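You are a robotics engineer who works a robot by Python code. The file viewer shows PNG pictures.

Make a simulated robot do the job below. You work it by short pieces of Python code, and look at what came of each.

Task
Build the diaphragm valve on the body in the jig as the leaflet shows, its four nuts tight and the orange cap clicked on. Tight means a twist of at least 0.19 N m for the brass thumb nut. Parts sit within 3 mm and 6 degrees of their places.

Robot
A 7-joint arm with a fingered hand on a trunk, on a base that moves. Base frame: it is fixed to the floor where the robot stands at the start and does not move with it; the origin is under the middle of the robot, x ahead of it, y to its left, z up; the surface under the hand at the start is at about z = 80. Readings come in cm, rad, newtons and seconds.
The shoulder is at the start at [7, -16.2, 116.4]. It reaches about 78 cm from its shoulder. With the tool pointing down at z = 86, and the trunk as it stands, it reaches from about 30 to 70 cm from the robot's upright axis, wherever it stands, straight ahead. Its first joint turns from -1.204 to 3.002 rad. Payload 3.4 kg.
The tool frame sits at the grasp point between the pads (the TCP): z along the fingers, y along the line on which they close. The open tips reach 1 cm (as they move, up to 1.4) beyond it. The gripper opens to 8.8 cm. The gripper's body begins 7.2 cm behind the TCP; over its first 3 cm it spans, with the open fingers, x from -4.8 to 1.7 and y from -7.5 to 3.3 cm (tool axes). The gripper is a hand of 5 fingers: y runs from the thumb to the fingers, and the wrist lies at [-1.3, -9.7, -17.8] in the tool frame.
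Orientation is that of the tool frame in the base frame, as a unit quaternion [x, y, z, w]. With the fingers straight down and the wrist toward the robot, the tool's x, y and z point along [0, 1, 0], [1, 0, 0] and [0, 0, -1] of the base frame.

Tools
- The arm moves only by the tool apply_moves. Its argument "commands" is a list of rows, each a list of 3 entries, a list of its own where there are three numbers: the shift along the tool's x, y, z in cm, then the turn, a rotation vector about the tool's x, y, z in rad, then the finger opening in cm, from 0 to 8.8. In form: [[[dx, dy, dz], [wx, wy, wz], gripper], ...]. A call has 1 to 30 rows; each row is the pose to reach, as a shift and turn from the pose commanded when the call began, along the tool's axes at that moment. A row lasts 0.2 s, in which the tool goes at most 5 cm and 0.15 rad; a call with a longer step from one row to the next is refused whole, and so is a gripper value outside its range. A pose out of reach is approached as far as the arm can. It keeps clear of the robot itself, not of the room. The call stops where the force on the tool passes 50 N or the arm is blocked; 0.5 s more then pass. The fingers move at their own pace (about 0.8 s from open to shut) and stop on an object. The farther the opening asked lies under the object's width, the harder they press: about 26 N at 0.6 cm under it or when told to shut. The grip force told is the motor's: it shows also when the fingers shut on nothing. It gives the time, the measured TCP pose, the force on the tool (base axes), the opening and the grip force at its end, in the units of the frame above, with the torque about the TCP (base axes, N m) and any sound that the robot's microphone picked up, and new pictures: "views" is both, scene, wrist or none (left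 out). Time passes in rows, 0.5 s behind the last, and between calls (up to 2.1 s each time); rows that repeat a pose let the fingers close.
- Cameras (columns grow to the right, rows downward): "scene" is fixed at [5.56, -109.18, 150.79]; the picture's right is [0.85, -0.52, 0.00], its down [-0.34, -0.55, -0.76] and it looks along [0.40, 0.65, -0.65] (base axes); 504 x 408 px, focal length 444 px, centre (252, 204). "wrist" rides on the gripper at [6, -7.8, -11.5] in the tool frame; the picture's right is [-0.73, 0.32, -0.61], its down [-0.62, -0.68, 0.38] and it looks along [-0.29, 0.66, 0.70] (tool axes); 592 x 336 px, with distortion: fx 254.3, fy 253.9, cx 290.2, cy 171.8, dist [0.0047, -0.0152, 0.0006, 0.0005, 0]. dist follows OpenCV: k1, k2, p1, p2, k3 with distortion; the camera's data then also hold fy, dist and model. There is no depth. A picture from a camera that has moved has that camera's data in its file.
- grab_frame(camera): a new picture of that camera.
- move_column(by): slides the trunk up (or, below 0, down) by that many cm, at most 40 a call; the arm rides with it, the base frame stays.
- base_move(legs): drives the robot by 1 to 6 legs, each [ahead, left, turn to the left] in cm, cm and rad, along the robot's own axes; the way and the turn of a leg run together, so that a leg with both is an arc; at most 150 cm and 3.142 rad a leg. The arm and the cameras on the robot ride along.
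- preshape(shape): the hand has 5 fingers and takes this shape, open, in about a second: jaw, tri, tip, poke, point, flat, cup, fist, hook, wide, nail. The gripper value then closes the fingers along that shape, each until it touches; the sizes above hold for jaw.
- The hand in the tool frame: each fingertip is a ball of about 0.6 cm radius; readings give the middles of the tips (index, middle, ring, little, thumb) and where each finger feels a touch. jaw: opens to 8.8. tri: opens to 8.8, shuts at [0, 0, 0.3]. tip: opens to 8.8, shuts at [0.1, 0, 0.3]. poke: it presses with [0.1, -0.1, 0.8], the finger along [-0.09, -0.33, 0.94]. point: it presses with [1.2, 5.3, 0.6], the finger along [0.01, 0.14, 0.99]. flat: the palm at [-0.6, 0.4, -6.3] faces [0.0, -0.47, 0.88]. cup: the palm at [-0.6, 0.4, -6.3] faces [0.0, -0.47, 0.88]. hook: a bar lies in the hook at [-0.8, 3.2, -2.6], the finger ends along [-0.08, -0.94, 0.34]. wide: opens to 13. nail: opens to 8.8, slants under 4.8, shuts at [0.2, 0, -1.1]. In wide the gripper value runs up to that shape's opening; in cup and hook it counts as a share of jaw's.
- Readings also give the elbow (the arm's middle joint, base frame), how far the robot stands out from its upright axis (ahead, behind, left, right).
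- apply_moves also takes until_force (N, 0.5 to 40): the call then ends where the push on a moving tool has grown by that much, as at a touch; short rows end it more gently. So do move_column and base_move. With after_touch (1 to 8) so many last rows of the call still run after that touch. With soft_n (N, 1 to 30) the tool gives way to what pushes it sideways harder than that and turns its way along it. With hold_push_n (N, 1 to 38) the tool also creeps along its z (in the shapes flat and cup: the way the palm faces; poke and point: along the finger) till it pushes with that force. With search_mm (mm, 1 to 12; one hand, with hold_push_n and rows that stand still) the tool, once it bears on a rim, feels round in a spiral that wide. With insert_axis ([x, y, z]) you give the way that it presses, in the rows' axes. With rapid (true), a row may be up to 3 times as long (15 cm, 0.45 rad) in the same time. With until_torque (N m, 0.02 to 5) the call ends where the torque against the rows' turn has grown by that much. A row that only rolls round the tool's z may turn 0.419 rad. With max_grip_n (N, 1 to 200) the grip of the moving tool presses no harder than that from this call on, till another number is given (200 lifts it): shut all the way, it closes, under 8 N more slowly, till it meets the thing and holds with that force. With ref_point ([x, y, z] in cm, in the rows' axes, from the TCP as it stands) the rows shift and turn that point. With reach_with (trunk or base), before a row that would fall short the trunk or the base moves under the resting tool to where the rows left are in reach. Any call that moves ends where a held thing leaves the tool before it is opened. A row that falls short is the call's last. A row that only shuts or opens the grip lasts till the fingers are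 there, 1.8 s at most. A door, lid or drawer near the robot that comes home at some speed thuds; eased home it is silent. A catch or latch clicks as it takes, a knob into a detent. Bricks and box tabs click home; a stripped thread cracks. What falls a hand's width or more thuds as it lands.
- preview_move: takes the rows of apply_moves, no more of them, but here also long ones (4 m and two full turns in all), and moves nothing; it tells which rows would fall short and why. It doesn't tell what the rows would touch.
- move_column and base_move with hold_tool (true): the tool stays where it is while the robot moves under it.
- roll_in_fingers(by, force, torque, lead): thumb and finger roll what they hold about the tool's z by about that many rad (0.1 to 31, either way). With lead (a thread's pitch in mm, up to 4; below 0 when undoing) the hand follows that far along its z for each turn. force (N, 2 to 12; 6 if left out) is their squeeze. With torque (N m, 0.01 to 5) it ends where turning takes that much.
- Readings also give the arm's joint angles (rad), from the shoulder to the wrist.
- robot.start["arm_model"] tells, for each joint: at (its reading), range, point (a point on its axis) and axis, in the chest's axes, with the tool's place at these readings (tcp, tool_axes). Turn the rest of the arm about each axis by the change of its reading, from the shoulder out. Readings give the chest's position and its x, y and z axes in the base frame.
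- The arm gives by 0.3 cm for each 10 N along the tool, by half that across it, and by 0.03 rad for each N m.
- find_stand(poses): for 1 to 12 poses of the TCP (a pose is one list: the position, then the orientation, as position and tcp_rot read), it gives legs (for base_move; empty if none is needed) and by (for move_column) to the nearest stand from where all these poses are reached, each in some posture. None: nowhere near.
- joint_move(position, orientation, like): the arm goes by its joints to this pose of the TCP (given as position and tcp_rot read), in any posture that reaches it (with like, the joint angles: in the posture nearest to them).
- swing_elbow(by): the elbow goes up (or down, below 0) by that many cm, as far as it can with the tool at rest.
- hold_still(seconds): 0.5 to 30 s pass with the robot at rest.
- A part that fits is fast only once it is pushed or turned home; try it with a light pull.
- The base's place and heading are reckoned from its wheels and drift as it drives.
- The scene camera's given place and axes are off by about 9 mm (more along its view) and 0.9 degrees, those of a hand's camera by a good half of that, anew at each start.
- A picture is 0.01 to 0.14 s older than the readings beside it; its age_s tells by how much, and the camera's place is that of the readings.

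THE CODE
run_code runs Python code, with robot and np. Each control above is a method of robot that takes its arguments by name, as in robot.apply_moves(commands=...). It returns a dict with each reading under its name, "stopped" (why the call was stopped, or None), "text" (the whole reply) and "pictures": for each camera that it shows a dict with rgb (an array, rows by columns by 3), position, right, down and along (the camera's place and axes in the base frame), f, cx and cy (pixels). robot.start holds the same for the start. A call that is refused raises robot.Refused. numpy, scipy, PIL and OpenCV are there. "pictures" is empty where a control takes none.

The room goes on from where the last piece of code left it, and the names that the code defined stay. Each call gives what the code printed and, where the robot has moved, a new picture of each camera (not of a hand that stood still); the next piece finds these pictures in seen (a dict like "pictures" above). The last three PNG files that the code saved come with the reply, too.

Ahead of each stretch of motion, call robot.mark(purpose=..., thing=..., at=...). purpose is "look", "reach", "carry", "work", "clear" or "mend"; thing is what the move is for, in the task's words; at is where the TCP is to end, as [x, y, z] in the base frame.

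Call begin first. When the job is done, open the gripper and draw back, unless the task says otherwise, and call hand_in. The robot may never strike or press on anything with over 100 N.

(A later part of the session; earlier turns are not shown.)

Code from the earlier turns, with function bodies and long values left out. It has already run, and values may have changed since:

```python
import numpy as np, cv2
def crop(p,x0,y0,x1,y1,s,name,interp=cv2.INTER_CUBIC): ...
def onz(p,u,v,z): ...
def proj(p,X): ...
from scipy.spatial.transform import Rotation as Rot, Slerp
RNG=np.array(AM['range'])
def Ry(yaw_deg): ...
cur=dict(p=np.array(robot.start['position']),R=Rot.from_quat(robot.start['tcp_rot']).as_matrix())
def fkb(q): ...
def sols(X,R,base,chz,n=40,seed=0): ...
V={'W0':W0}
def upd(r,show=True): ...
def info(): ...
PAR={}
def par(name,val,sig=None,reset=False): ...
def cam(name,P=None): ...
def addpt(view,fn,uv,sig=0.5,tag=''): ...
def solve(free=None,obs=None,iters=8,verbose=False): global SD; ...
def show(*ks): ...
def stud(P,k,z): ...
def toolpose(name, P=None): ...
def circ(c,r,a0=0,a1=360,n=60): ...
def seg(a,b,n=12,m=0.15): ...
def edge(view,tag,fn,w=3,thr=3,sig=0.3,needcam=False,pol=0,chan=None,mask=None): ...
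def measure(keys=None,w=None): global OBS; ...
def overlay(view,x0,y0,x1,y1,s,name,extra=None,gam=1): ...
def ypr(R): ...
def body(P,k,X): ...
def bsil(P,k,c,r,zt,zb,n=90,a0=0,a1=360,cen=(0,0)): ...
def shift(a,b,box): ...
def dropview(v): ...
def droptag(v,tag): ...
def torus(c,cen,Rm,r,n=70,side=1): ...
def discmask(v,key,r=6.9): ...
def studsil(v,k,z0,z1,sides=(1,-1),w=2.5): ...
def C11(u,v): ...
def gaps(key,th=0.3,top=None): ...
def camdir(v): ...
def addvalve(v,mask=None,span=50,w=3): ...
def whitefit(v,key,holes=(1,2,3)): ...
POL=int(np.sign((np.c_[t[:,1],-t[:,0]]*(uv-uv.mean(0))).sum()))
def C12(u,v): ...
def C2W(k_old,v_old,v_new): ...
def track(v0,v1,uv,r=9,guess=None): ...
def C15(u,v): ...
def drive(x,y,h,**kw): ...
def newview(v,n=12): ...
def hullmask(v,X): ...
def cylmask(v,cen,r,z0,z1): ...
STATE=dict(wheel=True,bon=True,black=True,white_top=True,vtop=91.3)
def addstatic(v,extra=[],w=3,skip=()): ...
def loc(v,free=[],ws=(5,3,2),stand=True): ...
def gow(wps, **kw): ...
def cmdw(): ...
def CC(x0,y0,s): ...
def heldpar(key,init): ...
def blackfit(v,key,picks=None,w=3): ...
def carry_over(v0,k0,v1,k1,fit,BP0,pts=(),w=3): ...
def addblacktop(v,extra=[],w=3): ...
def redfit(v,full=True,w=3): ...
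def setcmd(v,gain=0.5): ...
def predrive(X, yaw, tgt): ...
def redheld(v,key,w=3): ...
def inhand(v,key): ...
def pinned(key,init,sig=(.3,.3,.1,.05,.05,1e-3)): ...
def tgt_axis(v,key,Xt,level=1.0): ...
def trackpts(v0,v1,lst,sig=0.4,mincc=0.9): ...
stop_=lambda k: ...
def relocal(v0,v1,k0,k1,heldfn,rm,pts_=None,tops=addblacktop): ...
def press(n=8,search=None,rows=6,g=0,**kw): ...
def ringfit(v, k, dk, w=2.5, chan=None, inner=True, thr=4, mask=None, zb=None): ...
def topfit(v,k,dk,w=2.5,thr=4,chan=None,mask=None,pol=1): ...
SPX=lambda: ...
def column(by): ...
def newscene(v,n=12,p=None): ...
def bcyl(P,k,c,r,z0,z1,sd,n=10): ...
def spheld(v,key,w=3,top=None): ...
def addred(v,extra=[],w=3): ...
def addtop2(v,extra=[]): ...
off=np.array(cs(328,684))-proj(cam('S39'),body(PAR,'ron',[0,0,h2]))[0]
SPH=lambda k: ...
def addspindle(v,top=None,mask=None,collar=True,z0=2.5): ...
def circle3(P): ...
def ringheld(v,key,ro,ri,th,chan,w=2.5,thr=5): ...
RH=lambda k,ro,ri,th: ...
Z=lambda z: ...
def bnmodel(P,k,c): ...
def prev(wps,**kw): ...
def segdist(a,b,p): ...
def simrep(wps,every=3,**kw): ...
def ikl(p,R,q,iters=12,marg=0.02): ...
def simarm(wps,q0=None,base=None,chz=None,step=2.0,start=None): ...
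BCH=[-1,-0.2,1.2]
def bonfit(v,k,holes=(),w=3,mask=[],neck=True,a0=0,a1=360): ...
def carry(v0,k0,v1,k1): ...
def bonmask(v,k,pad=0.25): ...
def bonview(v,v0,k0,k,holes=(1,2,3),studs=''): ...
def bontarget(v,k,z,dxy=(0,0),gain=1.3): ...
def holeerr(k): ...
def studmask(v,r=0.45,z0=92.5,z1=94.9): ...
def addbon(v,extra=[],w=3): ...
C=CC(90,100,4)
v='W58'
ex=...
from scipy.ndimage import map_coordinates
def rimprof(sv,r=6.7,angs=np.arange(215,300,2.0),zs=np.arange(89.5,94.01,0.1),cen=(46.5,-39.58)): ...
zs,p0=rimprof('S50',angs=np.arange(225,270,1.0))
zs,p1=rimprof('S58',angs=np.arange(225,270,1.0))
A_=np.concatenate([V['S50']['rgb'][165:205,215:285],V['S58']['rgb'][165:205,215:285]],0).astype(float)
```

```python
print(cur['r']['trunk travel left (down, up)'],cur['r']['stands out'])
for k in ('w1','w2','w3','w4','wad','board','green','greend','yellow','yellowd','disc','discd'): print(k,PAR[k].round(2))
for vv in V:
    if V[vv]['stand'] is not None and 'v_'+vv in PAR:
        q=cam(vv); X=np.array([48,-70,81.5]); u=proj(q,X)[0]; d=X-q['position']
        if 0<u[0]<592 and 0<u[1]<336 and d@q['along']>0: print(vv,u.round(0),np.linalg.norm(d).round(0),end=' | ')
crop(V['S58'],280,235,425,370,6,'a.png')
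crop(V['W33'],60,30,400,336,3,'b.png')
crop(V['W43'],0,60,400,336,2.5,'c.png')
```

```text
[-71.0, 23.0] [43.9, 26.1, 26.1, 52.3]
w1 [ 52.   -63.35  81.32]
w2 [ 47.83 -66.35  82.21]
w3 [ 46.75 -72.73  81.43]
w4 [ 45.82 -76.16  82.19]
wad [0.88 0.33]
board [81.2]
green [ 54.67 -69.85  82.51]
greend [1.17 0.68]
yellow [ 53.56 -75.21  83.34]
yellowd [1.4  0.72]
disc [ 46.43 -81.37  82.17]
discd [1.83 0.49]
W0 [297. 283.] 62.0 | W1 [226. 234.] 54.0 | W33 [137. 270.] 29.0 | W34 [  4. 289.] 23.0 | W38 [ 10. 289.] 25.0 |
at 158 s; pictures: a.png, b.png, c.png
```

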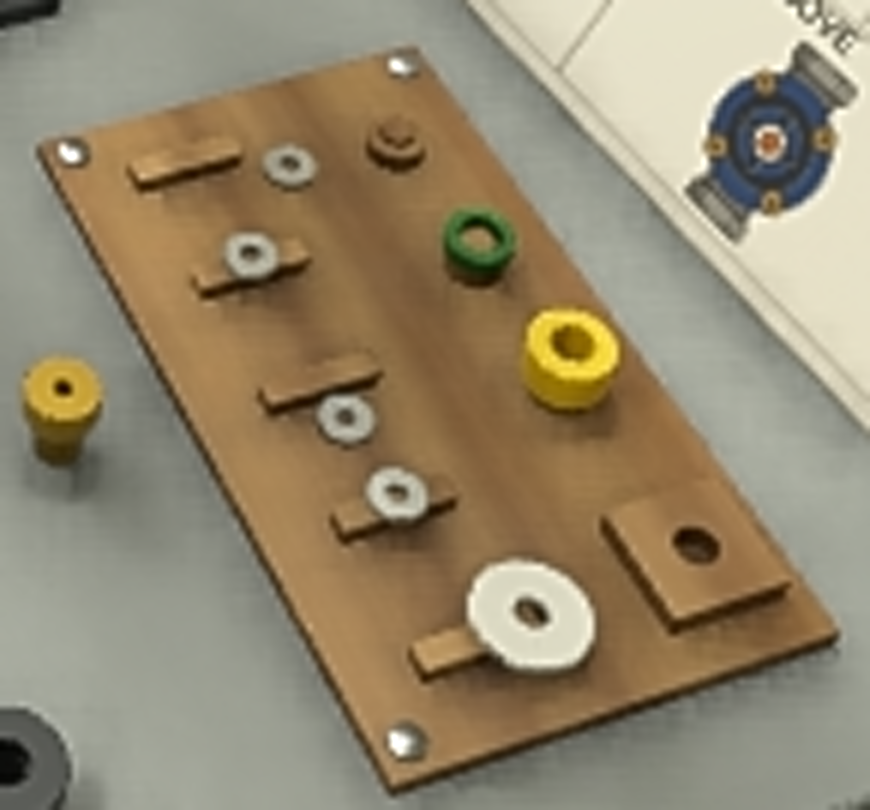

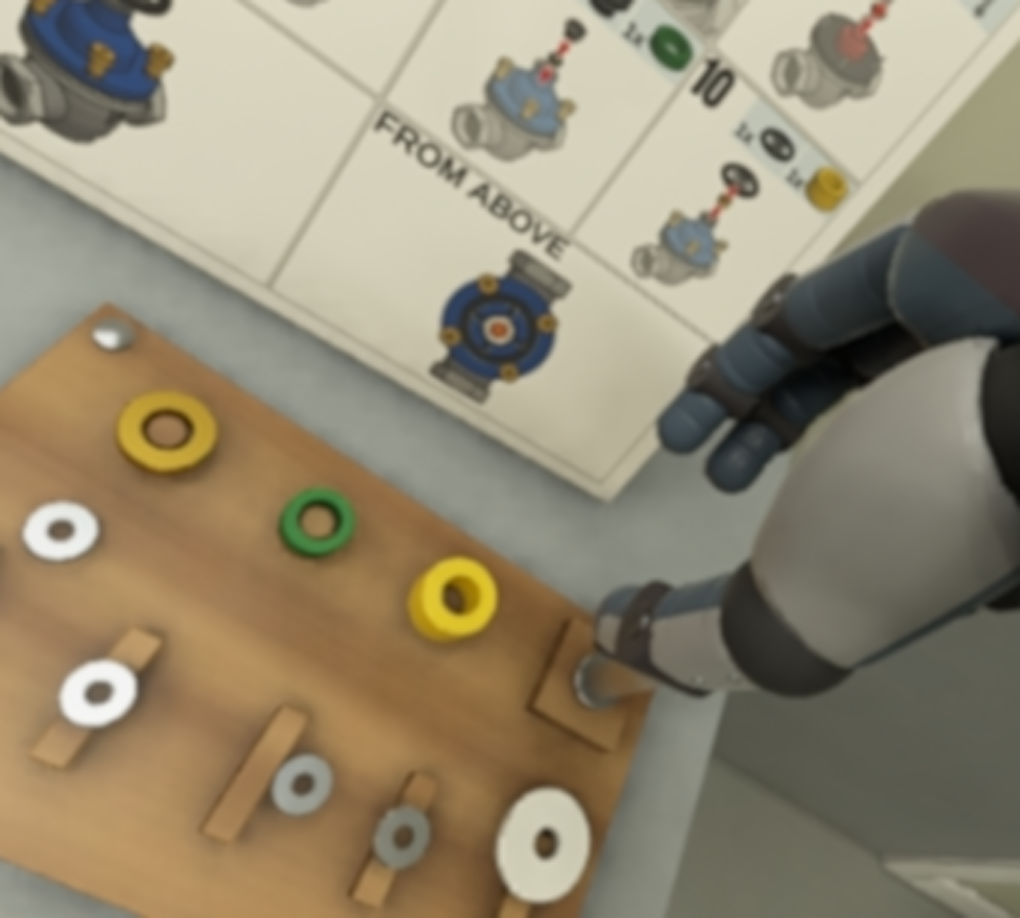

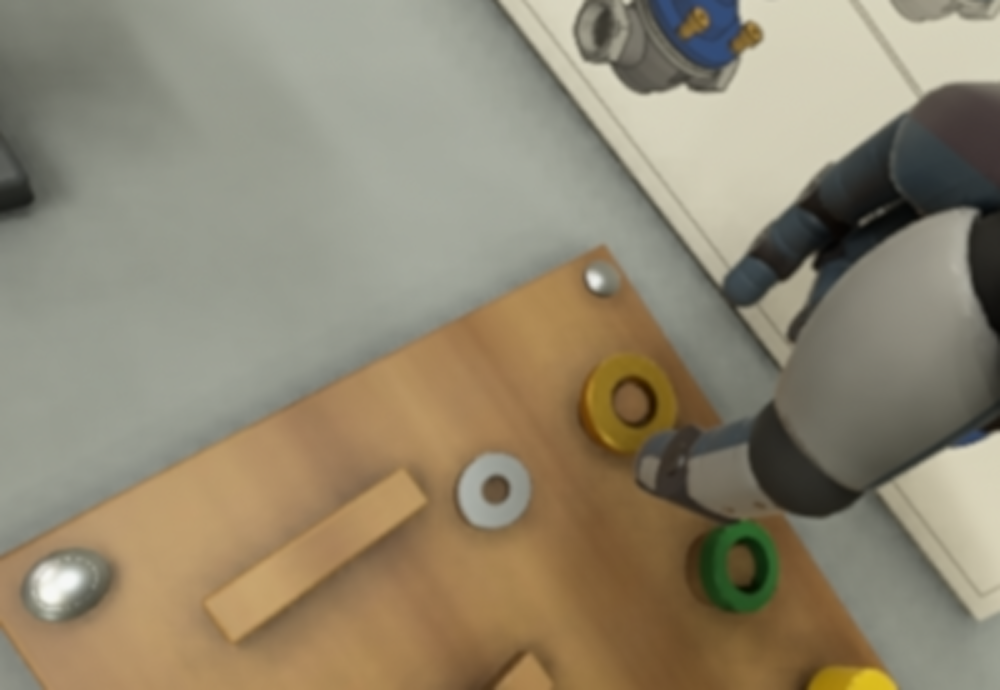

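```python
PAR['bnd'][1]=0.88; PAR['bnd'][3]=7.2; PAR['bo'][2]=92.2
measure(lambda k:k[0]=='W58',w=2); solve(free=['bo']); show('bo')
c=cam('W33'); C=CC(60,30,3)
for nm,pts in (('rib2',[(135,628),(162,641),(62,767),(32,755)]),('rib3',[(283,705),(307,715),(228,842),(203,832)]),('rib4',[(413,772),(435,780),(372,906),(351,898)])):
    print(nm,np.round([onz(c,*C(*p),82.0)[:2] for p in pts],2).tolist())
c=cam('W43'); C=CC(0,60,2.5); print('rib1',np.round([onz(c,*C(*p),82.0)[:2] for p in [(405,470),(427,499),(236,641),(206,605)]],2).tolist())
c=cam('S58'); print('table edge',[onz(c,*p,80.27).round(1) for p in [(147,125),(190,257),(238,407),(318,408),(503,342)]])
print('legs',[onz(c,*p,0).round(1) for p in [(188,295)]])
v='W58'; c=cam(v)
ex=[body(PAR,'bo',circ([0,0,z],r_,0,359)) for z,r_ in ((0.88,3.85),(2.0,3.85),(3.0,3.6),(4.0,2.95),(4.9,1.95))]
overlay(v,160,150,320,300,6,'a.png',extra=ex,gam=0.7)
def ikb2(p,R,q,iters=60,marg=0.03):
    q=q.copy()
    for it in range(iters):
        t,Rq,P,A=fkb(q)
        e=np.c_[p-t,20*Rot.from_matrix(R@Rq.transpose(0,2,1)).as_rotvec()]
        J=np.concatenate([np.cross(A,t[:,None]-P).transpose(0,2,1),20*A.transpose(0,2,1)],1)
        g=0.2*(np.exp(-(q-RNG[:,0])/0.25)-np.exp(-(RNG[:,1]-q)/0.25))*(it<iters-5)
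        JJ=np.linalg.inv(J@J.transpose(0,2,1)+0.3*np.eye(6))
        dq=np.einsum('nji,njk,nk->ni',J,JJ,e-np.einsum('nij,nj->ni',J,g))+g
        dq*=np.minimum(1,0.3/np.abs(dq).max(1))[:,None]
        q=np.clip(q+dq,RNG[:,0]+marg,RNG[:,1]-marg)
    return q,np.linalg.norm(e,axis=1),P
def famIK(X,yaw,S):
    # S: rows of x,y,h,chest z ; solutions in the present posture family
    S=np.atleast_2d(S); n=len(S); Rh=Rot.from_euler('z',-S[:,2:3]).as_matrix()
    q=np.tile([1.15,1.2,-1.3,1.8,1.5,-0.9,0.0],(n,1))
    y0=np.degrees(S[:,2])+30
    p=np.einsum('nij,nj->ni',Rh,np.array(X,float)-np.c_[S[:,0],S[:,1],S[:,3]])
    for s in np.linspace(0,1,6):
        yy=y0+s*(yaw-y0); R=Rh@Rot.from_euler('z',np.radians(yy)[:,None]).as_matrix()@Ry(0)
        q,e,P=ikb2(p,R,q,iters=14 if s<1 else 30)
    m=np.minimum(q-RNG[:,0],RNG[:,1]-q).min(1); m[e>0.1]=-e[e>0.1]/10
    return q,m,P
SX={k:stud(PAR,k,0) for k in 'ABCD'}; print(SX)
TASK={'w1':([52,-63.35,81.3],70),'w2':([47.8,-66.35,82],78),'w3':([46.75,-72.7,81.3],-12),'w4':([45.8,-76.2,82],78),
 'A':(SX['A']+[0,0,94],205),'Ah':(SX['A']+[0,0,107],190),'B':(SX['B']+[0,0,94],120),'Bh':(SX['B']+[0,0,100],120),'C':(SX['C']+[0,0,94],33),'D':(SX['D']+[0,0,94],-50),'Dh':(SX['D']+[0,0,100],-50)}
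S=np.array([[x,y,h,z] for x in (-4,2,8) for y in (-52,-44,-36,-28) for h in (-0.6,-0.3,0,0.3,0.6) for z in (122,128,134,140)],float)
M=np.stack([famIK(*TASK[k],S)[1] for k in TASK],1)
print(list(TASK))
for i in np.argsort(-M.min(1))[:12]: print(S[i],M[i].round(2))
```

```text
fit: n 56 median|r| 0.127
bo [ 46.461 -39.622  92.224  -0.004   0.003   0.581] +- [0.007 0.005 0.011 0.001 0.002 0.002]
rib2 [[49.78, -66.39], [49.63, -67.21], [45.86, -66.41], [45.99, -65.63]]
rib3 [[48.76, -71.16], [48.65, -71.97], [44.83, -71.19], [44.97, -70.44]]
rib4 [[47.74, -75.92], [47.65, -76.75], [43.81, -75.92], [43.94, -75.2]]
rib1 [[50.79, -61.45], [50.66, -62.23], [46.91, -61.52], [47.03, -60.7]]
table edge [array([40.5, 10.5, 80.3]), array([ 28.4, -46.4,  80.3]), array([ 21.2, -79.6,  80.3]), array([ 31.9, -86.2,  80.3]), array([ 67.6, -93.9,  80.3])]
legs [array([44.3,  5.8,  0. ])]
{'A': array([ 43.27961097, -34.67889124,   0.        ]), 'B': array([ 51.42433475, -36.36760385,   0.        ]), 'C': array([ 49.73562214, -44.51232763,   0.        ]), 'D': array([ 41.59089836, -42.82361502,   0.        ])}
['w1', 'w2', 'w3', 'w4', 'A', 'Ah', 'B', 'Bh', 'C', 'D', 'Dh']
[ -4.  -44.    0.6 134. ] [ 0.51  0.46 -0.05 -0.19 -0.05 -0.12  0.35  0.33  0.64 -0.22 -0.21]
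[  8.  -36.   -0.3 128. ] [ 0.54  0.46  0.72  0.21 -0.2  -0.27  0.3   0.28  0.53 -0.13 -0.04]
[  8.  -36.   -0.3 134. ] [ 0.45  0.54  0.84 -0.18 -0.28 -0.06  0.3   0.3   0.6  -0.2  -0.13]
[  8.  -28.   -0.3 128. ] [ 0.29  0.22  0.95 -0.28 -0.02 -0.15  0.27  0.24  0.55 -0.05  0.04]
[  2. -36.   0. 128.] [ 0.48  0.41  0.82  0.09 -0.15 -0.31  0.28  0.25  0.57 -0.04  0.05]
[ -4.  -44.    0.6 128. ] [ 0.63  0.54 -0.32  0.26 -0.1  -0.3   0.33  0.28  0.5  -0.21 -0.24]
[  2. -36.   0. 134.] [-0.06  0.31 -0.08 -0.34 -0.16 -0.15  0.28  0.28  0.65 -0.06 -0.04]
[  8. -44.   0. 122.] [ 0.82  0.74  0.43  0.55 -0.04 -0.34  0.42  0.38  0.28 -0.35 -0.08]
[  2. -28.   0. 128.] [-0.07  0.07  1.09 -0.37 -0.04 -0.22  0.23  0.2   0.6  -0.06 -0.01]
[  8.  -28.   -0.3 122. ] [ 0.34  0.26  0.83 -0.22 -0.06 -0.39  0.24  0.19  0.45  0.04  0.11]
[  2.  -44.    0.3 122. ] [ 0.8   0.66  0.53  0.27 -0.11 -0.39  0.37  0.32  0.32 -0.27 -0.06]
[  8.  -52.    0.3 122. ] [ 0.66  0.57  0.24  0.17 -0.06 -0.22  0.52  0.46  0.21 -0.4  -0.06]
at 158 s; pictures: a.png
```

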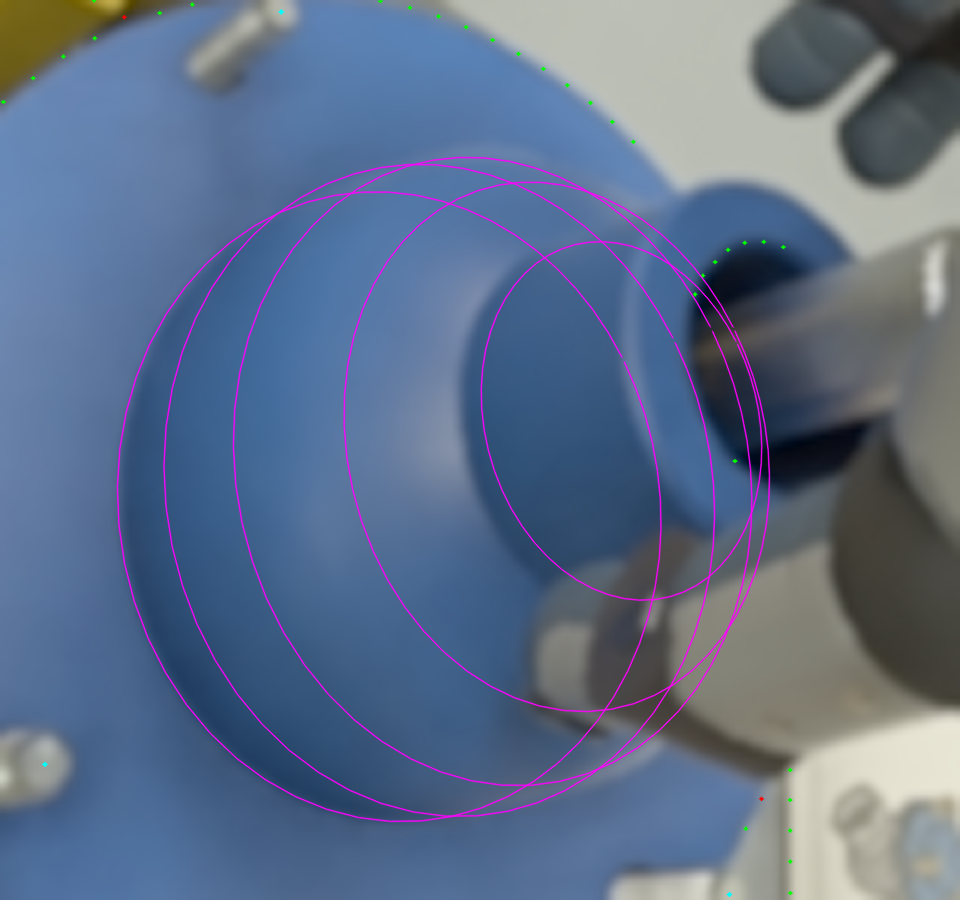

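```python
print(RNG)
def prevpath(wps,stepdeg=20):
    # wps: (X,yaw) list; cut into rows of at most stepdeg
    p0,R0=cmdw(); y0=ypr(R0)[0]; out=[]
    for X,yaw in wps:
        n=max(int(np.ceil(abs(yaw-y0)/stepdeg)),1)
        for s in np.arange(1,n+1)/n: out.append((p0+s*(np.array(X,float)-p0),Ry(y0+s*(yaw-y0)),3))
        p0=np.array(X,float); y0=yaw
    return prev(out).split('\nfingertips')[0]
for nm,yaw in (('A',170),('A',185),('A',200),('A',215),('A',230),('B',100),('B',123),('B',150),('C',10),('C',33),('D',-20),('D',-45),('D',-70)):
    print(nm,yaw,prevpath([(Z(107),60),(SX[nm]+[0,0,102],yaw),(SX[nm]+[0,0,93],yaw)])[:400])
```

```text
[[-1.15192  2.96706]
 [-0.40143  2.56563]
 [-2.56563  2.56563]
 [ 0.03491  2.51327]
 [-2.86234  2.86234]
 [-1.41372  1.41372]
 [-3.00197  3.00197]]
A 170 every row is in reach
A 185 every row is in reach
A 200 every row is in reach
A 215 every row is in reach
A 230 every row is in reach
B 100 every row is in reach
B 123 every row is in reach
B 150 every row is in reach
C 10 every row is in reach
C 33 every row is in reach
D -20 would fall short: row 4, 5, 6 (row 4: joint 4 at its end (1 is at the shoulder); short by 2.0 cm and 0.349 rad; the last pose is in reach with the trunk moved by 5.0 cm; with reach_with the robot looks for a place from which the rows are in reach)
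D -45 would fall short: row 4, 5, 6, 7, 8 (row 4: joint 4 at its end (1 is at the shoulder); short by 0.9 cm and 0.209 rad; the last pose is in reach with the trunk moved by 15.0 cm; with reach_with the robot looks for a place from which the rows are in reach)
D -70 would fall short: row 4, 5, 6, 7, 8, 9 (row 4: joint 4 at its end (1 is at the shoulder); short by 0.8 cm and 0.209 rad; the last pose is in reach with the trunk moved by -10.0 cm; with reach_with the robot looks for a place from which the rows are in reach)
at 158 s; pictures: scene, wrist
```

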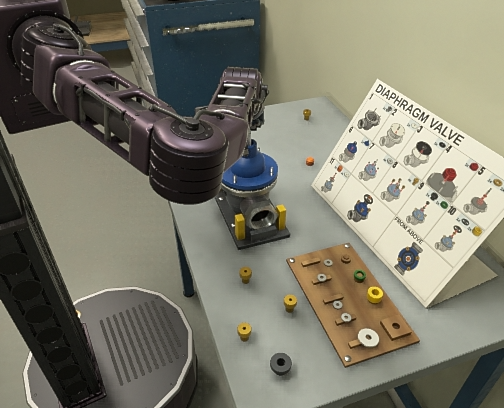

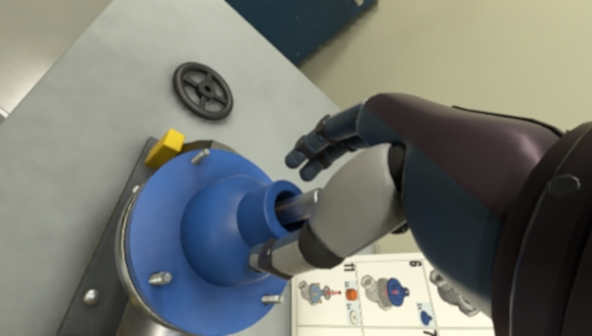

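```python
base0=tuple(cur['r']['robot x, y, heading'])
for yaw in (190,210):
    print(yaw,[(s[0].round(2).tolist(),round(s[1],2),s[2].round(0).tolist()) for s in sols(SX['A']+[0,0,94],Ry(yaw),base0,122.4,n=200)])
J3=np.array([-2.2,-1.9,-1.6,-1.3,-1.0,-0.7])
def ik6(p,R,q,iters):
    fr=[0,1,3,4,5,6]
    for it in range(iters):
        t,Rq,P,A=fkb(q)
        e=np.c_[p-t,20*Rot.from_matrix(R@Rq.transpose(0,2,1)).as_rotvec()]
        J=np.concatenate([np.cross(A,t[:,None]-P).transpose(0,2,1),20*A.transpose(0,2,1)],1)[:,:,fr]
        dq=np.linalg.solve(J.transpose(0,2,1)@J+0.5*np.eye(6),np.einsum('nji,nj->ni',J,e)[...,None])[...,0]
        dq*=np.minimum(1,0.4/(np.abs(dq).max(1)+1e-9))[:,None]; q[:,fr]+=dq; q[:,3]=np.clip(q[:,3],0.03,2.9)
    return q,np.linalg.norm(e,axis=1),P
def famIK(X,yaw,S,full=False):
    S=np.atleast_2d(S); n=len(S); S2=np.repeat(S,len(J3),0); Rh=Rot.from_euler('z',-S2[:,2:3]).as_matrix()
    q=np.tile([1.15,1.2,-1.3,1.8,1.5,-0.9,0.0],(len(S2),1)); q[:,2]=np.tile(J3,n)
    y0=np.degrees(S2[:,2])+40
    p=np.einsum('nij,nj->ni',Rh,np.array(X,float)-np.c_[S2[:,0],S2[:,1],S2[:,3]])
    for s in np.linspace(0,1,9):
        yy=y0+s*(yaw-y0); R=Rh@Rot.from_euler('z',np.radians(yy)[:,None]).as_matrix()@Ry(0)
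        q,e,P=ik6(p,R,q,9 if s in(0,1) else 3)
    m=np.minimum(q-RNG[:,0],RNG[:,1]-q).min(1); m[e>0.2]=-1-e[e>0.2]/10
    m=m.reshape(n,-1); i=m.argmax(1)
    if full: return q.reshape(n,-1,7),m
    return q.reshape(n,-1,7)[np.arange(n),i],m.max(1)
print(famIK(SX['A']+[0,0,94],205,[*base0,122.4],True))
import time; t0=time.time()
TASK={'w1':([52,-63.35,81.3],60),'w2':([47.8,-66.35,82],70),'w3':([46.75,-72.7,81.3],-12),'w4':([45.8,-76.2,82],65),
 'A':(SX['A']+[0,0,94],200),'Ah':(SX['A']+[0,0,100],195),'B':(SX['B']+[0,0,94],115),'C':(SX['C']+[0,0,94],33),'D':(SX['D']+[0,0,94],-45),'Dh':(SX['D']+[0,0,100],-40)}
S=np.array([[x,y,h,z] for x in (-4,2,8) for y in (-48,-40,-32,-24,-16) for h in (-0.9,-0.6,-0.3,0,0.3) for z in (116,122,128,134)],float)
M=np.stack([famIK(*TASK[k],S)[1] for k in TASK],1)
print(list(TASK),time.time()-t0)
for i in np.argsort(-M.min(1))[:12]: print(S[i],M[i].round(2))
```

```text
190 [([1.84, 0.44, -2.36, 1.8, -0.89, 1.31, 0.72], np.float64(0.1), [42.0, -49.0, 128.0]), ([1.82, 0.46, -2.32, 1.8, 2.22, -1.33, -2.4], np.float64(0.08), [42.0, -50.0, 128.0])]
210 [([1.89, 0.33, -2.41, 1.85, -0.98, 1.32, 0.52], np.float64(0.09), [43.0, -46.0, 130.0]), ([1.87, 0.35, -2.38, 1.85, 2.13, -1.35, -2.6], np.float64(0.06), [43.0, -47.0, 129.0])]
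(array([[[ 1.74739828,  0.4592852 , -2.2       ,  1.83188803,  2.05264024, -1.48207831, -2.4739048 ],
        [ 1.5350515 ,  0.55607907, -1.9       ,  1.83200426,  1.90228841, -1.70522278, -2.37791082],
        [ 1.31192806,  0.59017585, -1.6       ,  1.83210032,  1.77808205, -1.91840612, -2.31733372],
        [ 1.08791218,  0.56731444, -1.3       ,  1.83217017,  1.65631984, -2.13532341, -2.28170949],
        [ 0.87254877,  0.48358599, -1.        ,  1.83221169,  1.50993353, -2.37232299, -2.27790818],
        [ 0.67869549,  0.32641856, -0.7       ,  1.8322331 ,  1.26823732, -2.64371533, -2.36181737]]]), array([[-0.06835831, -0.29150278, -0.50468612, -0.72160341, -0.95860299, -1.22999533]]))
['w1', 'w2', 'w3', 'w4', 'A', 'Ah', 'B', 'C', 'D', 'Dh'] 3.3563990592956543
[  8. -40.   0. 116.] [ 0.75  0.7   0.35  0.6   0.01 -0.03  0.49  0.18 -0.04  0.1 ]
[  8. -48.   0. 122.] [ 0.77  0.7   0.37  0.79 -0.04 -0.04  0.58  0.34 -0.05  0.06]
[  8.  -40.   -0.3 122. ] [ 0.73  0.67  0.61  0.55 -0.09 -0.09  0.39  0.45  0.03  0.  ]
[  8.  -32.   -0.3 116. ] [ 0.64  0.54  0.67  0.36 -0.06 -0.11  0.33  0.37  0.06  0.11]
[  8. -48.   0. 116.] [ 0.63  0.55  0.22  0.65 -0.08 -0.12  0.54  0.28  0.05  0.05]
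[  8.  -40.   -0.3 128. ] [ 0.79  0.68  0.67  0.58 -0.11 -0.07  0.36  0.53 -0.14  0.02]
[  8.  -24.   -0.3 116. ] [ 0.43  0.31  0.87 -0.1  -0.09 -0.14  0.22  0.43 -0.11  0.01]
[  8.  -40.   -0.3 134. ] [ 0.76  0.68  0.8   0.48 -0.15 -0.08  0.31  0.6  -0.08 -0.11]
[  2. -40.   0. 122.] [ 0.8   0.69  0.67  0.51 -0.13 -0.15  0.39  0.48 -0.14 -0.02]
[  8.  -32.   -0.3 122. ] [ 0.62  0.5   0.8   0.32 -0.03 -0.04  0.36  0.43 -0.16  0.06]
[  8.  -48.    0.3 116. ] [ 0.49  0.44  0.13  0.58  0.06  0.02  0.6   0.08 -0.16  0.06]
[  8.  -40.   -0.3 116. ] [ 0.67  0.67  0.48  0.58 -0.12 -0.16  0.39  0.4  -0.02 -0.02]
at 158 s; pictures: none, as the robot has not moved
```

```python
print([k for k in V if V[k]['stand'] is None])
def toolaxes(sv,wv):
    o,R=toolpose(wv); T=lambda P:np.array(P,float)@R.T+o
    return [T(seg([0,0,0],[0,0,-11.5],5,0)),T(circ([6,-7.8,-11.5],1.5,0,359)),T(circ([0,0,-11.5],5.875,-90,90)),T(seg([0,0,-11.5],[6,-7.8,-11.5],5,0))]
overlay('S58',180,45,290,165,8,'a.png',extra=toolaxes('S58','W58'),gam=0.7)
overlay('S50',190,10,290,120,8,'b.png',extra=toolaxes('S50','W50'),gam=0.7)
crop(robot.start['pictures']['scene'],0,0,504,408,2,'c.png')
```

```text
['S0', 'S39', 'S40', 'S41', 'S42', 'S43', 'S46', 'S50', 'S58']
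at 158 s; pictures: a.png, b.png, c.png
```

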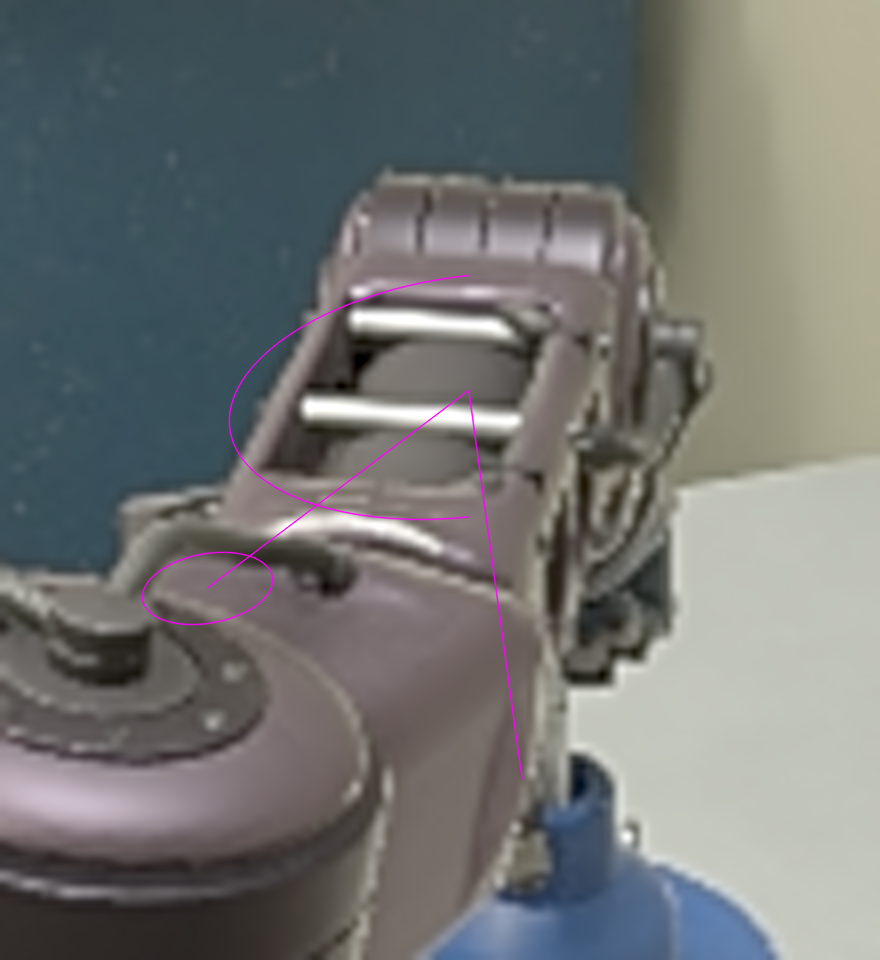

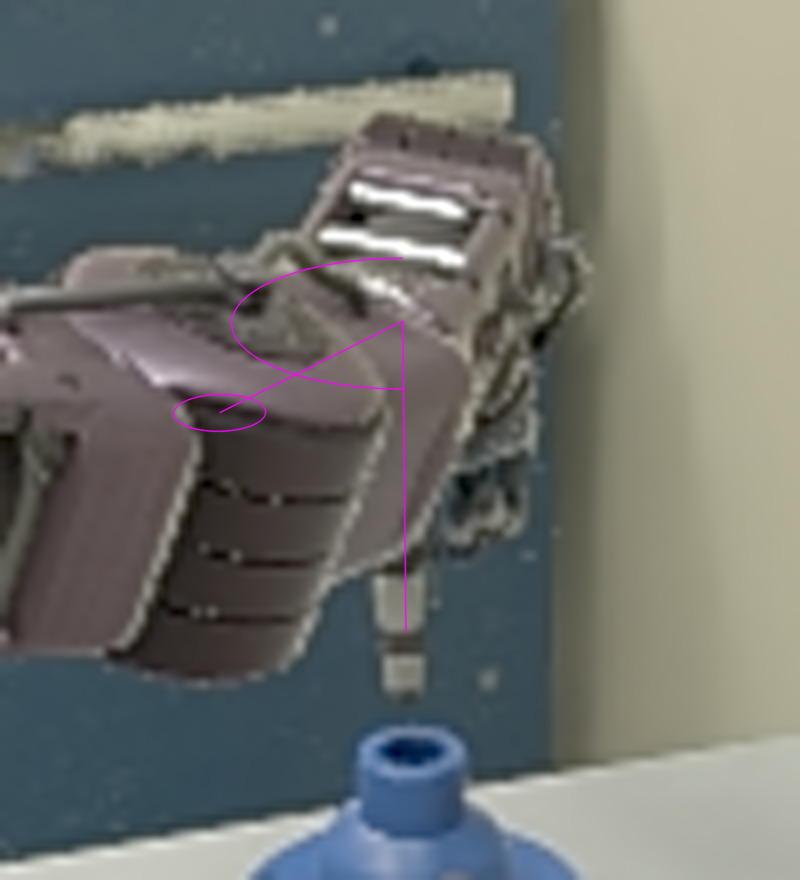

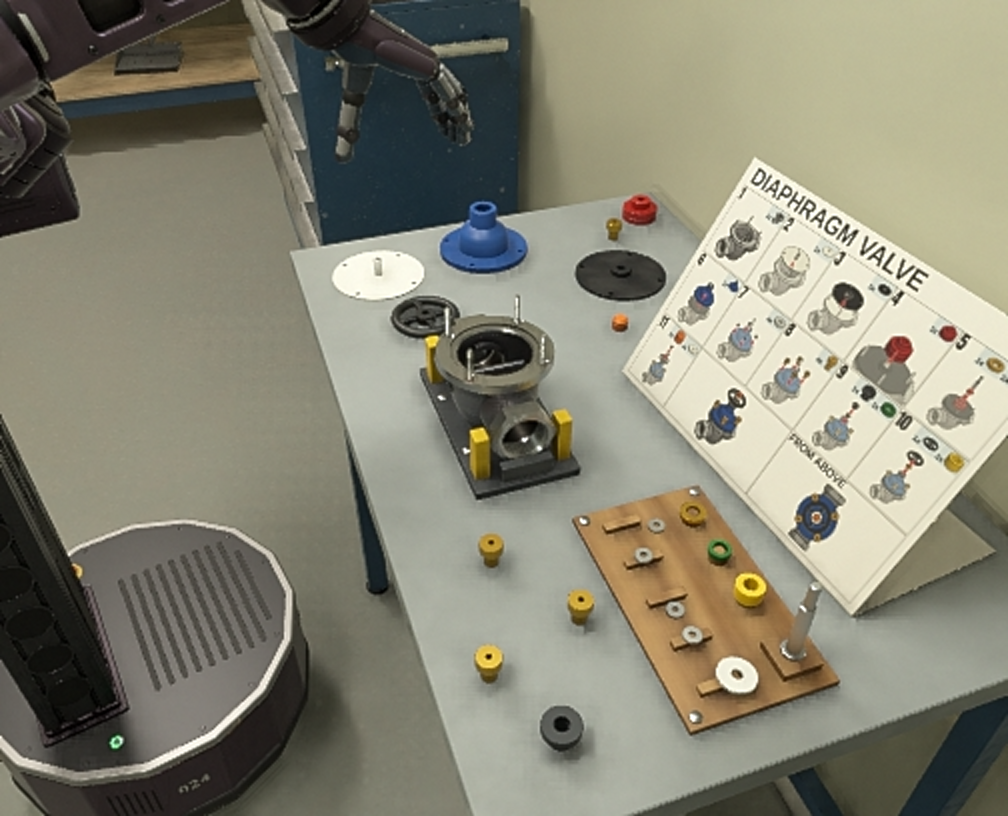

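```python
J3=np.array([-2.42,-2.3,-2.15,-1.95,-1.7,-1.45,-1.2,-0.95,-0.7,-0.45])
TASK={'w1':([52,-63.35,81.3],60),'w2':([47.8,-66.35,82],70),'w3':([46.75,-72.7,81.3],-12),'w4':([45.8,-76.2,82],65),
 'A180':(SX['A']+[0,0,94],180),'A205':(SX['A']+[0,0,94],205),'Ah':(SX['A']+[0,0,100],185),'B':(SX['B']+[0,0,94],115),'C':(SX['C']+[0,0,94],33),'D30':(SX['D']+[0,0,94],-30),'D60':(SX['D']+[0,0,94],-60),'Dh':(SX['D']+[0,0,100],-40)}
S=np.array([[x,y,h,z] for x in (-10,-4,2,8,14) for y in (-52,-44,-36,-28,-20,-12) for h in (-0.9,-0.6,-0.3,0,0.3,0.6) for z in (110,116,122,128,134,140)],float)
t0=time.time(); MM={k:famIK(*TASK[k],S)[1] for k in TASK}; print(time.time()-t0,list(TASK))
def best(keys,n=7):
    m=np.min([MM[k] for k in keys],0); print(keys)
    for i in np.argsort(-m)[:n]: print('  ',S[i],np.round([MM[k][i] for k in TASK],2))
best(['A180','A205','Ah']); best(['A180','A205','Ah','w1','w2']); best(['D30','D60','Dh']); best(['D30','D60','Dh','w3']); best(['A180','Ah','D30','Dh','w1','w2','w3','w4'])
```

```text
21.341089010238647 ['w1', 'w2', 'w3', 'w4', 'A180', 'A205', 'Ah', 'B', 'C', 'D30', 'D60', 'Dh']
['A180', 'A205', 'Ah']
   [ 14.  -12.    0.6 140. ] [-2.13 -2.05 -1.92 -2.84  0.53  0.4   0.45  0.7   0.57  0.13  0.    0.04]
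   [ 14.  -36.    0.6 140. ] [ 0.83  0.68  0.63 -1.16  0.47  0.37  0.42  0.7   0.34 -0.23 -0.52 -0.55]
   [ 14.  -44.    0.6 140. ] [ 1.04  0.92  0.45  0.64  0.47  0.37  0.42  0.74  0.32 -0.23 -0.53 -0.48]
   [ 14.  -28.    0.6 140. ] [ 0.17 -1.1   0.67 -1.62  0.48  0.36  0.39  0.73  0.44 -0.13 -0.41 -0.44]
   [ 14.  -44.    0.6 134. ] [ 0.94  0.9   0.36  0.62  0.42  0.33  0.42  0.55  0.1  -0.36 -0.62 -0.56]
   [ 14.  -52.    0.6 140. ] [ 1.07  1.03  0.3   0.85  0.44  0.31  0.42  0.86  0.28 -0.19 -0.48 -0.37]
   [ 14.  -52.    0.6 134. ] [ 0.79  0.76  0.21  0.8   0.42  0.3   0.42  0.68  0.06 -0.25 -0.56 -0.34]
['A180', 'A205', 'Ah', 'w1', 'w2']
   [ 14.  -36.    0.6 140. ] [ 0.83  0.68  0.63 -1.16  0.47  0.37  0.42  0.7   0.34 -0.23 -0.52 -0.55]
   [ 14.  -44.    0.6 140. ] [ 1.04  0.92  0.45  0.64  0.47  0.37  0.42  0.74  0.32 -0.23 -0.53 -0.48]
   [ 14.  -44.    0.6 134. ] [ 0.94  0.9   0.36  0.62  0.42  0.33  0.42  0.55  0.1  -0.36 -0.62 -0.56]
   [ 14.  -52.    0.6 140. ] [ 1.07  1.03  0.3   0.85  0.44  0.31  0.42  0.86  0.28 -0.19 -0.48 -0.37]
   [ 14.  -52.    0.6 134. ] [ 0.79  0.76  0.21  0.8   0.42  0.3   0.42  0.68  0.06 -0.25 -0.56 -0.34]
   [ 14.  -36.    0.6 134. ] [ 0.83  0.69  0.52  0.38  0.42  0.3   0.33  0.51  0.13 -0.42 -0.61 -0.64]
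   [ 14.  -44.    0.6 128. ] [ 0.7   0.71  0.32  0.55  0.42  0.3   0.4   0.41 -0.09 -0.46 -0.73 -0.52]
['D30', 'D60', 'Dh']
   [-10.  -12.   -0.3 140. ] [-3.07 -3.18 -2.74 -3.55 -2.1  -1.88 -1.84 -2.24 -1.37  0.62  0.38  0.42]
   [ -4.  -12.   -0.6 140. ] [-3.14 -2.98 -2.52 -3.3  -1.87 -2.08 -1.76 -2.16 -1.32  0.56  0.32  0.42]
   [-10.  -12.   -0.6 134. ] [-3.05 -3.24 -2.57 -3.38 -2.53 -2.71 -2.35 -2.51 -1.52  0.51  0.3   0.42]
   [  8.  -12.   -0.9 110. ] [-1.82 -1.9  -1.16 -2.35 -0.36 -0.24 -0.47 -1.22  0.57  0.42  0.29  0.42]
   [-10.  -12.   -0.6 128. ] [-3.04 -2.9  -2.38 -3.19 -2.33 -2.05 -2.15 -2.34 -1.39  0.5   0.29  0.42]
   [  2.  -12.   -0.9 110. ] [-2.12 -2.19 -1.48 -2.59 -1.22 -1.04 -1.27 -1.7   0.36  0.42  0.28  0.39]
   [-10.  -12.   -0.3 134. ] [-2.84 -2.89 -2.31 -3.3  -1.81 -1.76 -1.61 -2.01 -1.16  0.5   0.27  0.39]
['D30', 'D60', 'Dh', 'w3']
   [  2.  -20.   -0.6 110. ] [-1.42 -1.45  0.74 -1.85 -0.4  -0.36 -0.54 -1.11  0.62  0.36  0.27  0.35]
   [  2.  -20.   -0.6 116. ] [-1.52 -1.54  0.81 -1.94 -0.32 -0.29 -0.41 -1.17  0.62  0.28  0.26  0.28]
   [ 14.  -12.   -0.9 116. ] [-1.63 -1.71  0.4  -2.06 -0.04 -0.11 -0.1  -0.03  0.62  0.24  0.27  0.23]
   [ 14.  -12.   -0.9 110. ] [-1.49 -1.6   0.67 -2.15 -0.11 -0.13 -0.22 -0.11  0.62  0.23  0.27  0.27]
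   [  8.  -12.   -0.6 110. ] [-1.49 -1.56  0.71 -2.02 -0.2  -0.17 -0.31 -0.14  0.62  0.24  0.21  0.27]
   [  2.  -28.   -0.3 110. ] [ 0.4   0.28  0.69 -0.   -0.19 -0.24 -0.34  0.06  0.62  0.23  0.2   0.27]
   [  2. -44.   0. 110.] [ 0.69  0.62  0.36  0.55 -0.14 -0.28 -0.29  0.31  0.46  0.27  0.2   0.27]
['A180', 'Ah', 'D30', 'Dh', 'w1', 'w2', 'w3', 'w4']
   [  8.  -28.   -0.3 122. ] [ 0.57  0.42  0.87  0.17  0.15  0.11  0.08  0.35  0.45  0.06 -0.05  0.06]
   [  8.  -36.   -0.3 128. ] [ 0.73  0.64  0.81  0.44  0.09 -0.02  0.07  0.44  0.53  0.04 -0.07  0.07]
   [  8. -44.   0. 116.] [ 0.68  0.62  0.27  0.71  0.15  0.04  0.05  0.52  0.22  0.04 -0.02  0.21]
   [  8.  -36.   -0.3 122. ] [ 0.74  0.61  0.7   0.48  0.09 -0.01  0.04  0.43  0.43  0.08 -0.06  0.09]
   [  2.  -52.    0.3 128. ] [ 1.02  0.93  0.42  0.8   0.1  -0.1   0.05  0.55  0.42  0.06 -0.11  0.04]
   [  8.  -52.    0.3 116. ] [ 0.44  0.38  0.07  0.48  0.18  0.01  0.05  0.62  0.15  0.04 -0.    0.2 ]
   [ 14.  -28.   -0.6 122. ] [ 0.53  0.47  0.86  0.19  0.09 -0.01  0.06  0.36  0.41  0.05 -0.1   0.03]
at 158 s; pictures: none, as the robot has not moved
```

```python
T2=dict(TASK); T2.update({'n1':([35.2,-58,82.5],60),'n2':([38.85,-68.3,82.5],60),'n3':([28,-69,82.5],60),'C60':(SX['C']+[0,0,94],60),'Ch':(SX['C']+[0,0,101],45),'V':([46.5,-39.6,108],100),'Vo':([46.5,-39.6,108],150),'green':([54.7,-69.85,82],40),'gland':([29.5,-78,82],40),'wheel':([49.1,-16.4,81],110)})
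S2=np.array([[x,y,h,z] for x in (8,12) for y in (-44,-38) for h in (0.15,0.3,0.45) for z in (130,136)],float)
M2=np.stack([famIK(*T2[k],S2)[1] for k in T2],1)
np.set_printoptions(linewidth=220)
print(' '*26,' '.join('%5s'%k for k in T2))
for s,m in zip(S2,M2): print('%26s'%s,' '.join('%5.2f'%x for x in m))
S3=np.array([[x,y,h,z] for x in (-4,2,8) for y in (-44,-36,-28) for h in (-0.9,-0.6,-0.3,0) for z in (110,116,122,128,136)],float)
K3=['D30','D60','Dh','w3','n1','n2','n3']; T2['n1']=([35.2,-58,82.5],-20);T2['n2']=([38.85,-68.3,82.5],-20);T2['n3']=([28,-69,82.5],-20)
M3=np.stack([famIK(*T2[k],S3)[1] for k in K3],1); print(K3)
for z in (110,116,122,128,136):
    ii=np.where(S3[:,3]==z)[0]
    for i in ii[np.argsort(-M3[ii,:4].min(1))[:3]]: print(S3[i],M3[i].round(2))
```

```text
w1    w2    w3    w4  A180  A205    Ah     B     C   D30   D60    Dh    n1    n2    n3   C60    Ch     V    Vo green gland wheel
[  8.   -44.     0.15 130.  ]  1.02  0.89  0.62  0.67  0.27  0.15  0.27  0.62  0.34 -0.10 -0.32 -0.17  0.43  0.68  0.53  0.45  0.24  0.42  0.33  1.08  0.74 -1.11
[  8.   -44.     0.15 136.  ]  0.90  0.87  0.76  0.67  0.27  0.15  0.27  0.62  0.48 -0.03 -0.26 -0.16  0.68  0.92  0.62  0.61  0.36  0.48  0.42  1.05  0.91 -1.45
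 [  8.  -44.    0.3 130. ]  0.97  0.87  0.03  0.30  0.31  0.20  0.27  0.62  0.26 -0.21 -0.37 -0.25  0.41  0.67  0.55  0.36  0.15  0.32  0.38  1.04  0.67  0.29
 [  8.  -44.    0.3 136. ]  0.94  1.06  0.74  0.62  0.33  0.21  0.27  0.66  0.43 -0.19 -0.35 -0.28  0.66  0.91  0.62  0.53  0.27  0.38  0.42  0.98  0.73 -1.22
[  8.   -44.     0.45 130.  ]  0.82  0.92  0.13 -0.44  0.36  0.26  0.27  0.67  0.19 -0.29 -0.43 -0.32  0.41  0.69  0.59  0.29  0.07  0.23  0.37  0.47  0.46  0.55
[  8.   -44.     0.45 136.  ]  0.91  1.05  0.18  0.74  0.40  0.27  0.32  0.74  0.36 -0.28 -0.36 -0.35  0.66  0.93  0.56  0.46  0.20  0.29  0.42  0.63  0.57 -1.06
[  8.   -38.     0.15 130.  ]  0.85  0.72  0.78  0.50  0.27  0.18  0.27  0.62  0.30 -0.27 -0.31 -0.22  0.52  0.84  0.69  0.43  0.21  0.37  0.30  0.89  0.81  0.33
[  8.   -38.     0.15 136.  ]  0.80  0.66  0.93  0.45  0.27  0.18  0.27  0.62  0.47 -0.15 -0.26 -0.22  0.76  1.09  0.94  0.59  0.33  0.43  0.37  0.85  0.83 -1.14
 [  8.  -38.    0.3 130. ]  0.83  0.64 -2.96  0.22  0.30  0.22  0.27  0.62  0.23 -0.35 -0.39 -0.27  0.51  0.84  0.73  0.36  0.13  0.28  0.29  0.77  0.59  0.56
 [  8.  -38.    0.3 136. ]  0.75  0.67  0.27  0.45  0.34  0.25  0.27  0.65  0.40 -0.27 -0.33 -0.30  0.76  1.02  0.83  0.52  0.26  0.34  0.38  0.77  0.65  0.34
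[  8.   -38.     0.45 130.  ]  0.32 -0.06 -2.83 -0.30  0.34  0.26  0.27  0.65  0.18 -0.42 -0.45 -0.34  0.53  0.83  0.58  0.31  0.07  0.20  0.27 -0.14  0.39  0.77
[  8.   -38.     0.45 136.  ]  0.53  0.81  0.35  0.14  0.39  0.27  0.30  0.73  0.35 -0.35 -0.40 -0.37  0.70  0.86  0.63  0.47  0.20  0.26  0.36  0.26  0.48  0.61
[ 12.   -44.     0.15 130.  ]  0.88  0.84  0.57  0.87  0.35  0.24  0.30  0.62  0.22 -0.21 -0.26 -0.35  0.37  0.60  0.50  0.31  0.10  0.26  0.39  0.94  0.72  0.15
[ 12.   -44.     0.15 136.  ]  1.01  0.92  0.76  0.91  0.34  0.22  0.30  0.63  0.38  0.05 -0.20 -0.26  0.62  0.84  0.72  0.47  0.22  0.32  0.42  1.14  0.82 -1.23
 [ 12.  -44.    0.3 130. ]  0.84  0.81  0.12  0.96  0.41  0.27  0.34  0.65  0.14 -0.11 -0.42 -0.44  0.36  0.61  0.54  0.23  0.01  0.16  0.42  0.91  0.56  0.39
 [ 12.  -44.    0.3 136. ]  1.09  1.06  0.17  0.89  0.42  0.27  0.36  0.71  0.32 -0.08 -0.40 -0.18  0.61  0.85  0.68  0.40  0.14  0.23  0.43  0.94  0.63 -1.03
[ 12.   -44.     0.45 130.  ]  0.82  0.81  0.21  0.81  0.42  0.27  0.37  0.61  0.07 -0.35 -0.59 -0.44  0.37  0.63  0.59  0.17 -0.06  0.07  0.38 -1.40  0.37  0.60
[ 12.   -44.     0.45 136.  ]  1.08  1.06  0.26  0.80  0.42  0.27  0.40  0.76  0.26 -0.24 -0.49 -0.43  0.62  0.87  0.63  0.34  0.08  0.14  0.44  0.62  0.49  0.44
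[ 12.   -38.     0.15 130.  ]  0.92  0.87  0.15  0.49  0.34  0.27  0.29  0.62  0.17 -0.18 -0.38 -0.16  0.46  0.76  0.67  0.29  0.06  0.21  0.39  0.95  0.70  0.42
[ 12.   -38.     0.15 136.  ]  0.87  0.94  0.75  0.50  0.35  0.27  0.30  0.63  0.35 -0.06 -0.33 -0.21  0.70  1.00  0.91  0.46  0.19  0.27  0.42  0.85  0.75  0.24
 [ 12.  -38.    0.3 130. ]  0.84  0.97 -2.87 -0.08  0.38  0.27  0.31  0.64  0.11 -0.36 -0.52 -0.44  0.46  0.78  0.72  0.23 -0.01  0.12  0.37  0.50  0.49  0.61
 [ 12.  -38.    0.3 136. ]  0.87  0.95  0.33  0.42  0.41  0.27  0.34  0.71  0.29 -0.19 -0.46 -0.39  0.71  0.95  0.75  0.40  0.13  0.18  0.42  0.63  0.58  0.48
[ 12.   -38.     0.45 130.  ]  0.87  0.94  0.38 -0.58  0.42  0.27  0.32  0.55  0.06 -0.51 -0.55 -0.53  0.49  0.74  0.50  0.18 -0.06  0.04  0.31 -0.84  0.33  0.80
[ 12.   -38.     0.45 136.  ]  1.01  0.90  0.43  0.56  0.42  0.27  0.37  0.71  0.25 -0.31 -0.48 -0.46  0.73  0.77  0.56  0.35  0.08  0.11  0.37 -0.07  0.42  0.68
['D30', 'D60', 'Dh', 'w3', 'n1', 'n2', 'n3']
[  2.  -28.   -0.3 110. ] [0.23 0.2  0.27 0.69 0.1  0.44 0.17]
[  2. -44.   0. 110.] [ 0.27  0.2   0.27  0.36 -0.2  -0.   -0.32]
[  8.  -28.   -0.6 110. ] [0.2  0.18 0.28 0.65 0.08 0.42 0.16]
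[ -4.  -36.   -0.3 116. ] [0.27 0.15 0.23 0.68 0.22 0.43 0.23]
[ -4. -44.   0. 116.] [ 0.21  0.15  0.22  0.57 -0.    0.26 -0.01]
[ -4. -36.   0. 116.] [0.15 0.15 0.15 0.72 0.14 0.42 0.13]
[ -4. -44.   0. 122.] [0.15 0.15 0.17 0.62 0.03 0.3  0.13]
[ -4.  -28.   -0.3 122. ] [0.25 0.15 0.24 0.87 0.42 0.69 0.56]
[  2.  -28.   -0.3 122. ] [0.15 0.15 0.17 0.87 0.34 0.66 0.43]
[ -4.  -28.   -0.3 128. ] [0.22 0.15 0.18 0.68 0.49 0.8  0.74]
[ -4. -44.   0. 128.] [0.15 0.12 0.15 0.73 0.1  0.38 0.28]
[  2.  -28.   -0.3 128. ] [0.15 0.1  0.15 1.   0.42 0.76 0.61]
[ -4.  -36.   -0.3 136. ] [0.18 0.12 0.15 0.15 0.5  0.75 0.66]
[ -4. -36.   0. 136.] [0.15 0.09 0.11 0.84 0.46 0.72 0.71]
[ -4. -44.   0. 136.] [0.15 0.09 0.15 0.9  0.36 0.51 0.52]
at 158 s; pictures: none, as the robot has not moved
```

```python
robot.mark(purpose='clear',thing='blue bonnet',at=[46.2,-39.3,112.9])
r=column(13.5)
robot.mark(purpose='reach',thing='washer',at=[52.0,-63.35,81.6])
r=upd(robot.preshape(shape='nail')); cur['g']=r['grip_width']
r=drive(10,-42,0.1); info()
newview('W59'); newscene('S59'); crop(V['W59'],0,0,592,336,2,'a.png')
```

```text
t 159.8 p [46.28, -39.32, 112.73] ypr [60.31 -2.56 -6.08] F [0.0, -0.5, 0.5] M [-0.04, 0.03, -0.03] g 5.67 0.0 stop None
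   column: actual-cmd [ 0.14 -0.07 -0.17] [8.09, -20.41, 135.82]
t 160.7 p [46.23, -39.33, 112.81] ypr [60.31 -2.56 -6.08] F [0.0, 0.5, -0.7] M [0.02, 0.01, 0.05] g 8.21 0.0 stop None
t 162.4 p [50.76, -55.3, 112.84] ypr [69.26 -2.74 -6.03] F [-0.5, -0.4, 0.7] M [0.0, 0.03, 0.0] g 7.71 0.0 stop None
   base [10.04, -41.93, 0.102]
    shape nail
    fingertips [[-0.05, 4.86, 0.21], [-0.76, -0.31, -3.85], [-2.1, -0.64, -4.66], [-3.13, -0.7, -5.18], [-0.04, -4.93, 0.09]]
    joint angles [1.232, 1.326, -1.414, 2.29, 1.4, -0.799, -0.176]
    elbow [31.48, -85.45, 132.65]
    robot x, y, heading [10.04, -41.93, 0.102]
    chest position [10.07, -42.97, 135.65]
at 164 s; pictures: scene, wrist, a.png
```

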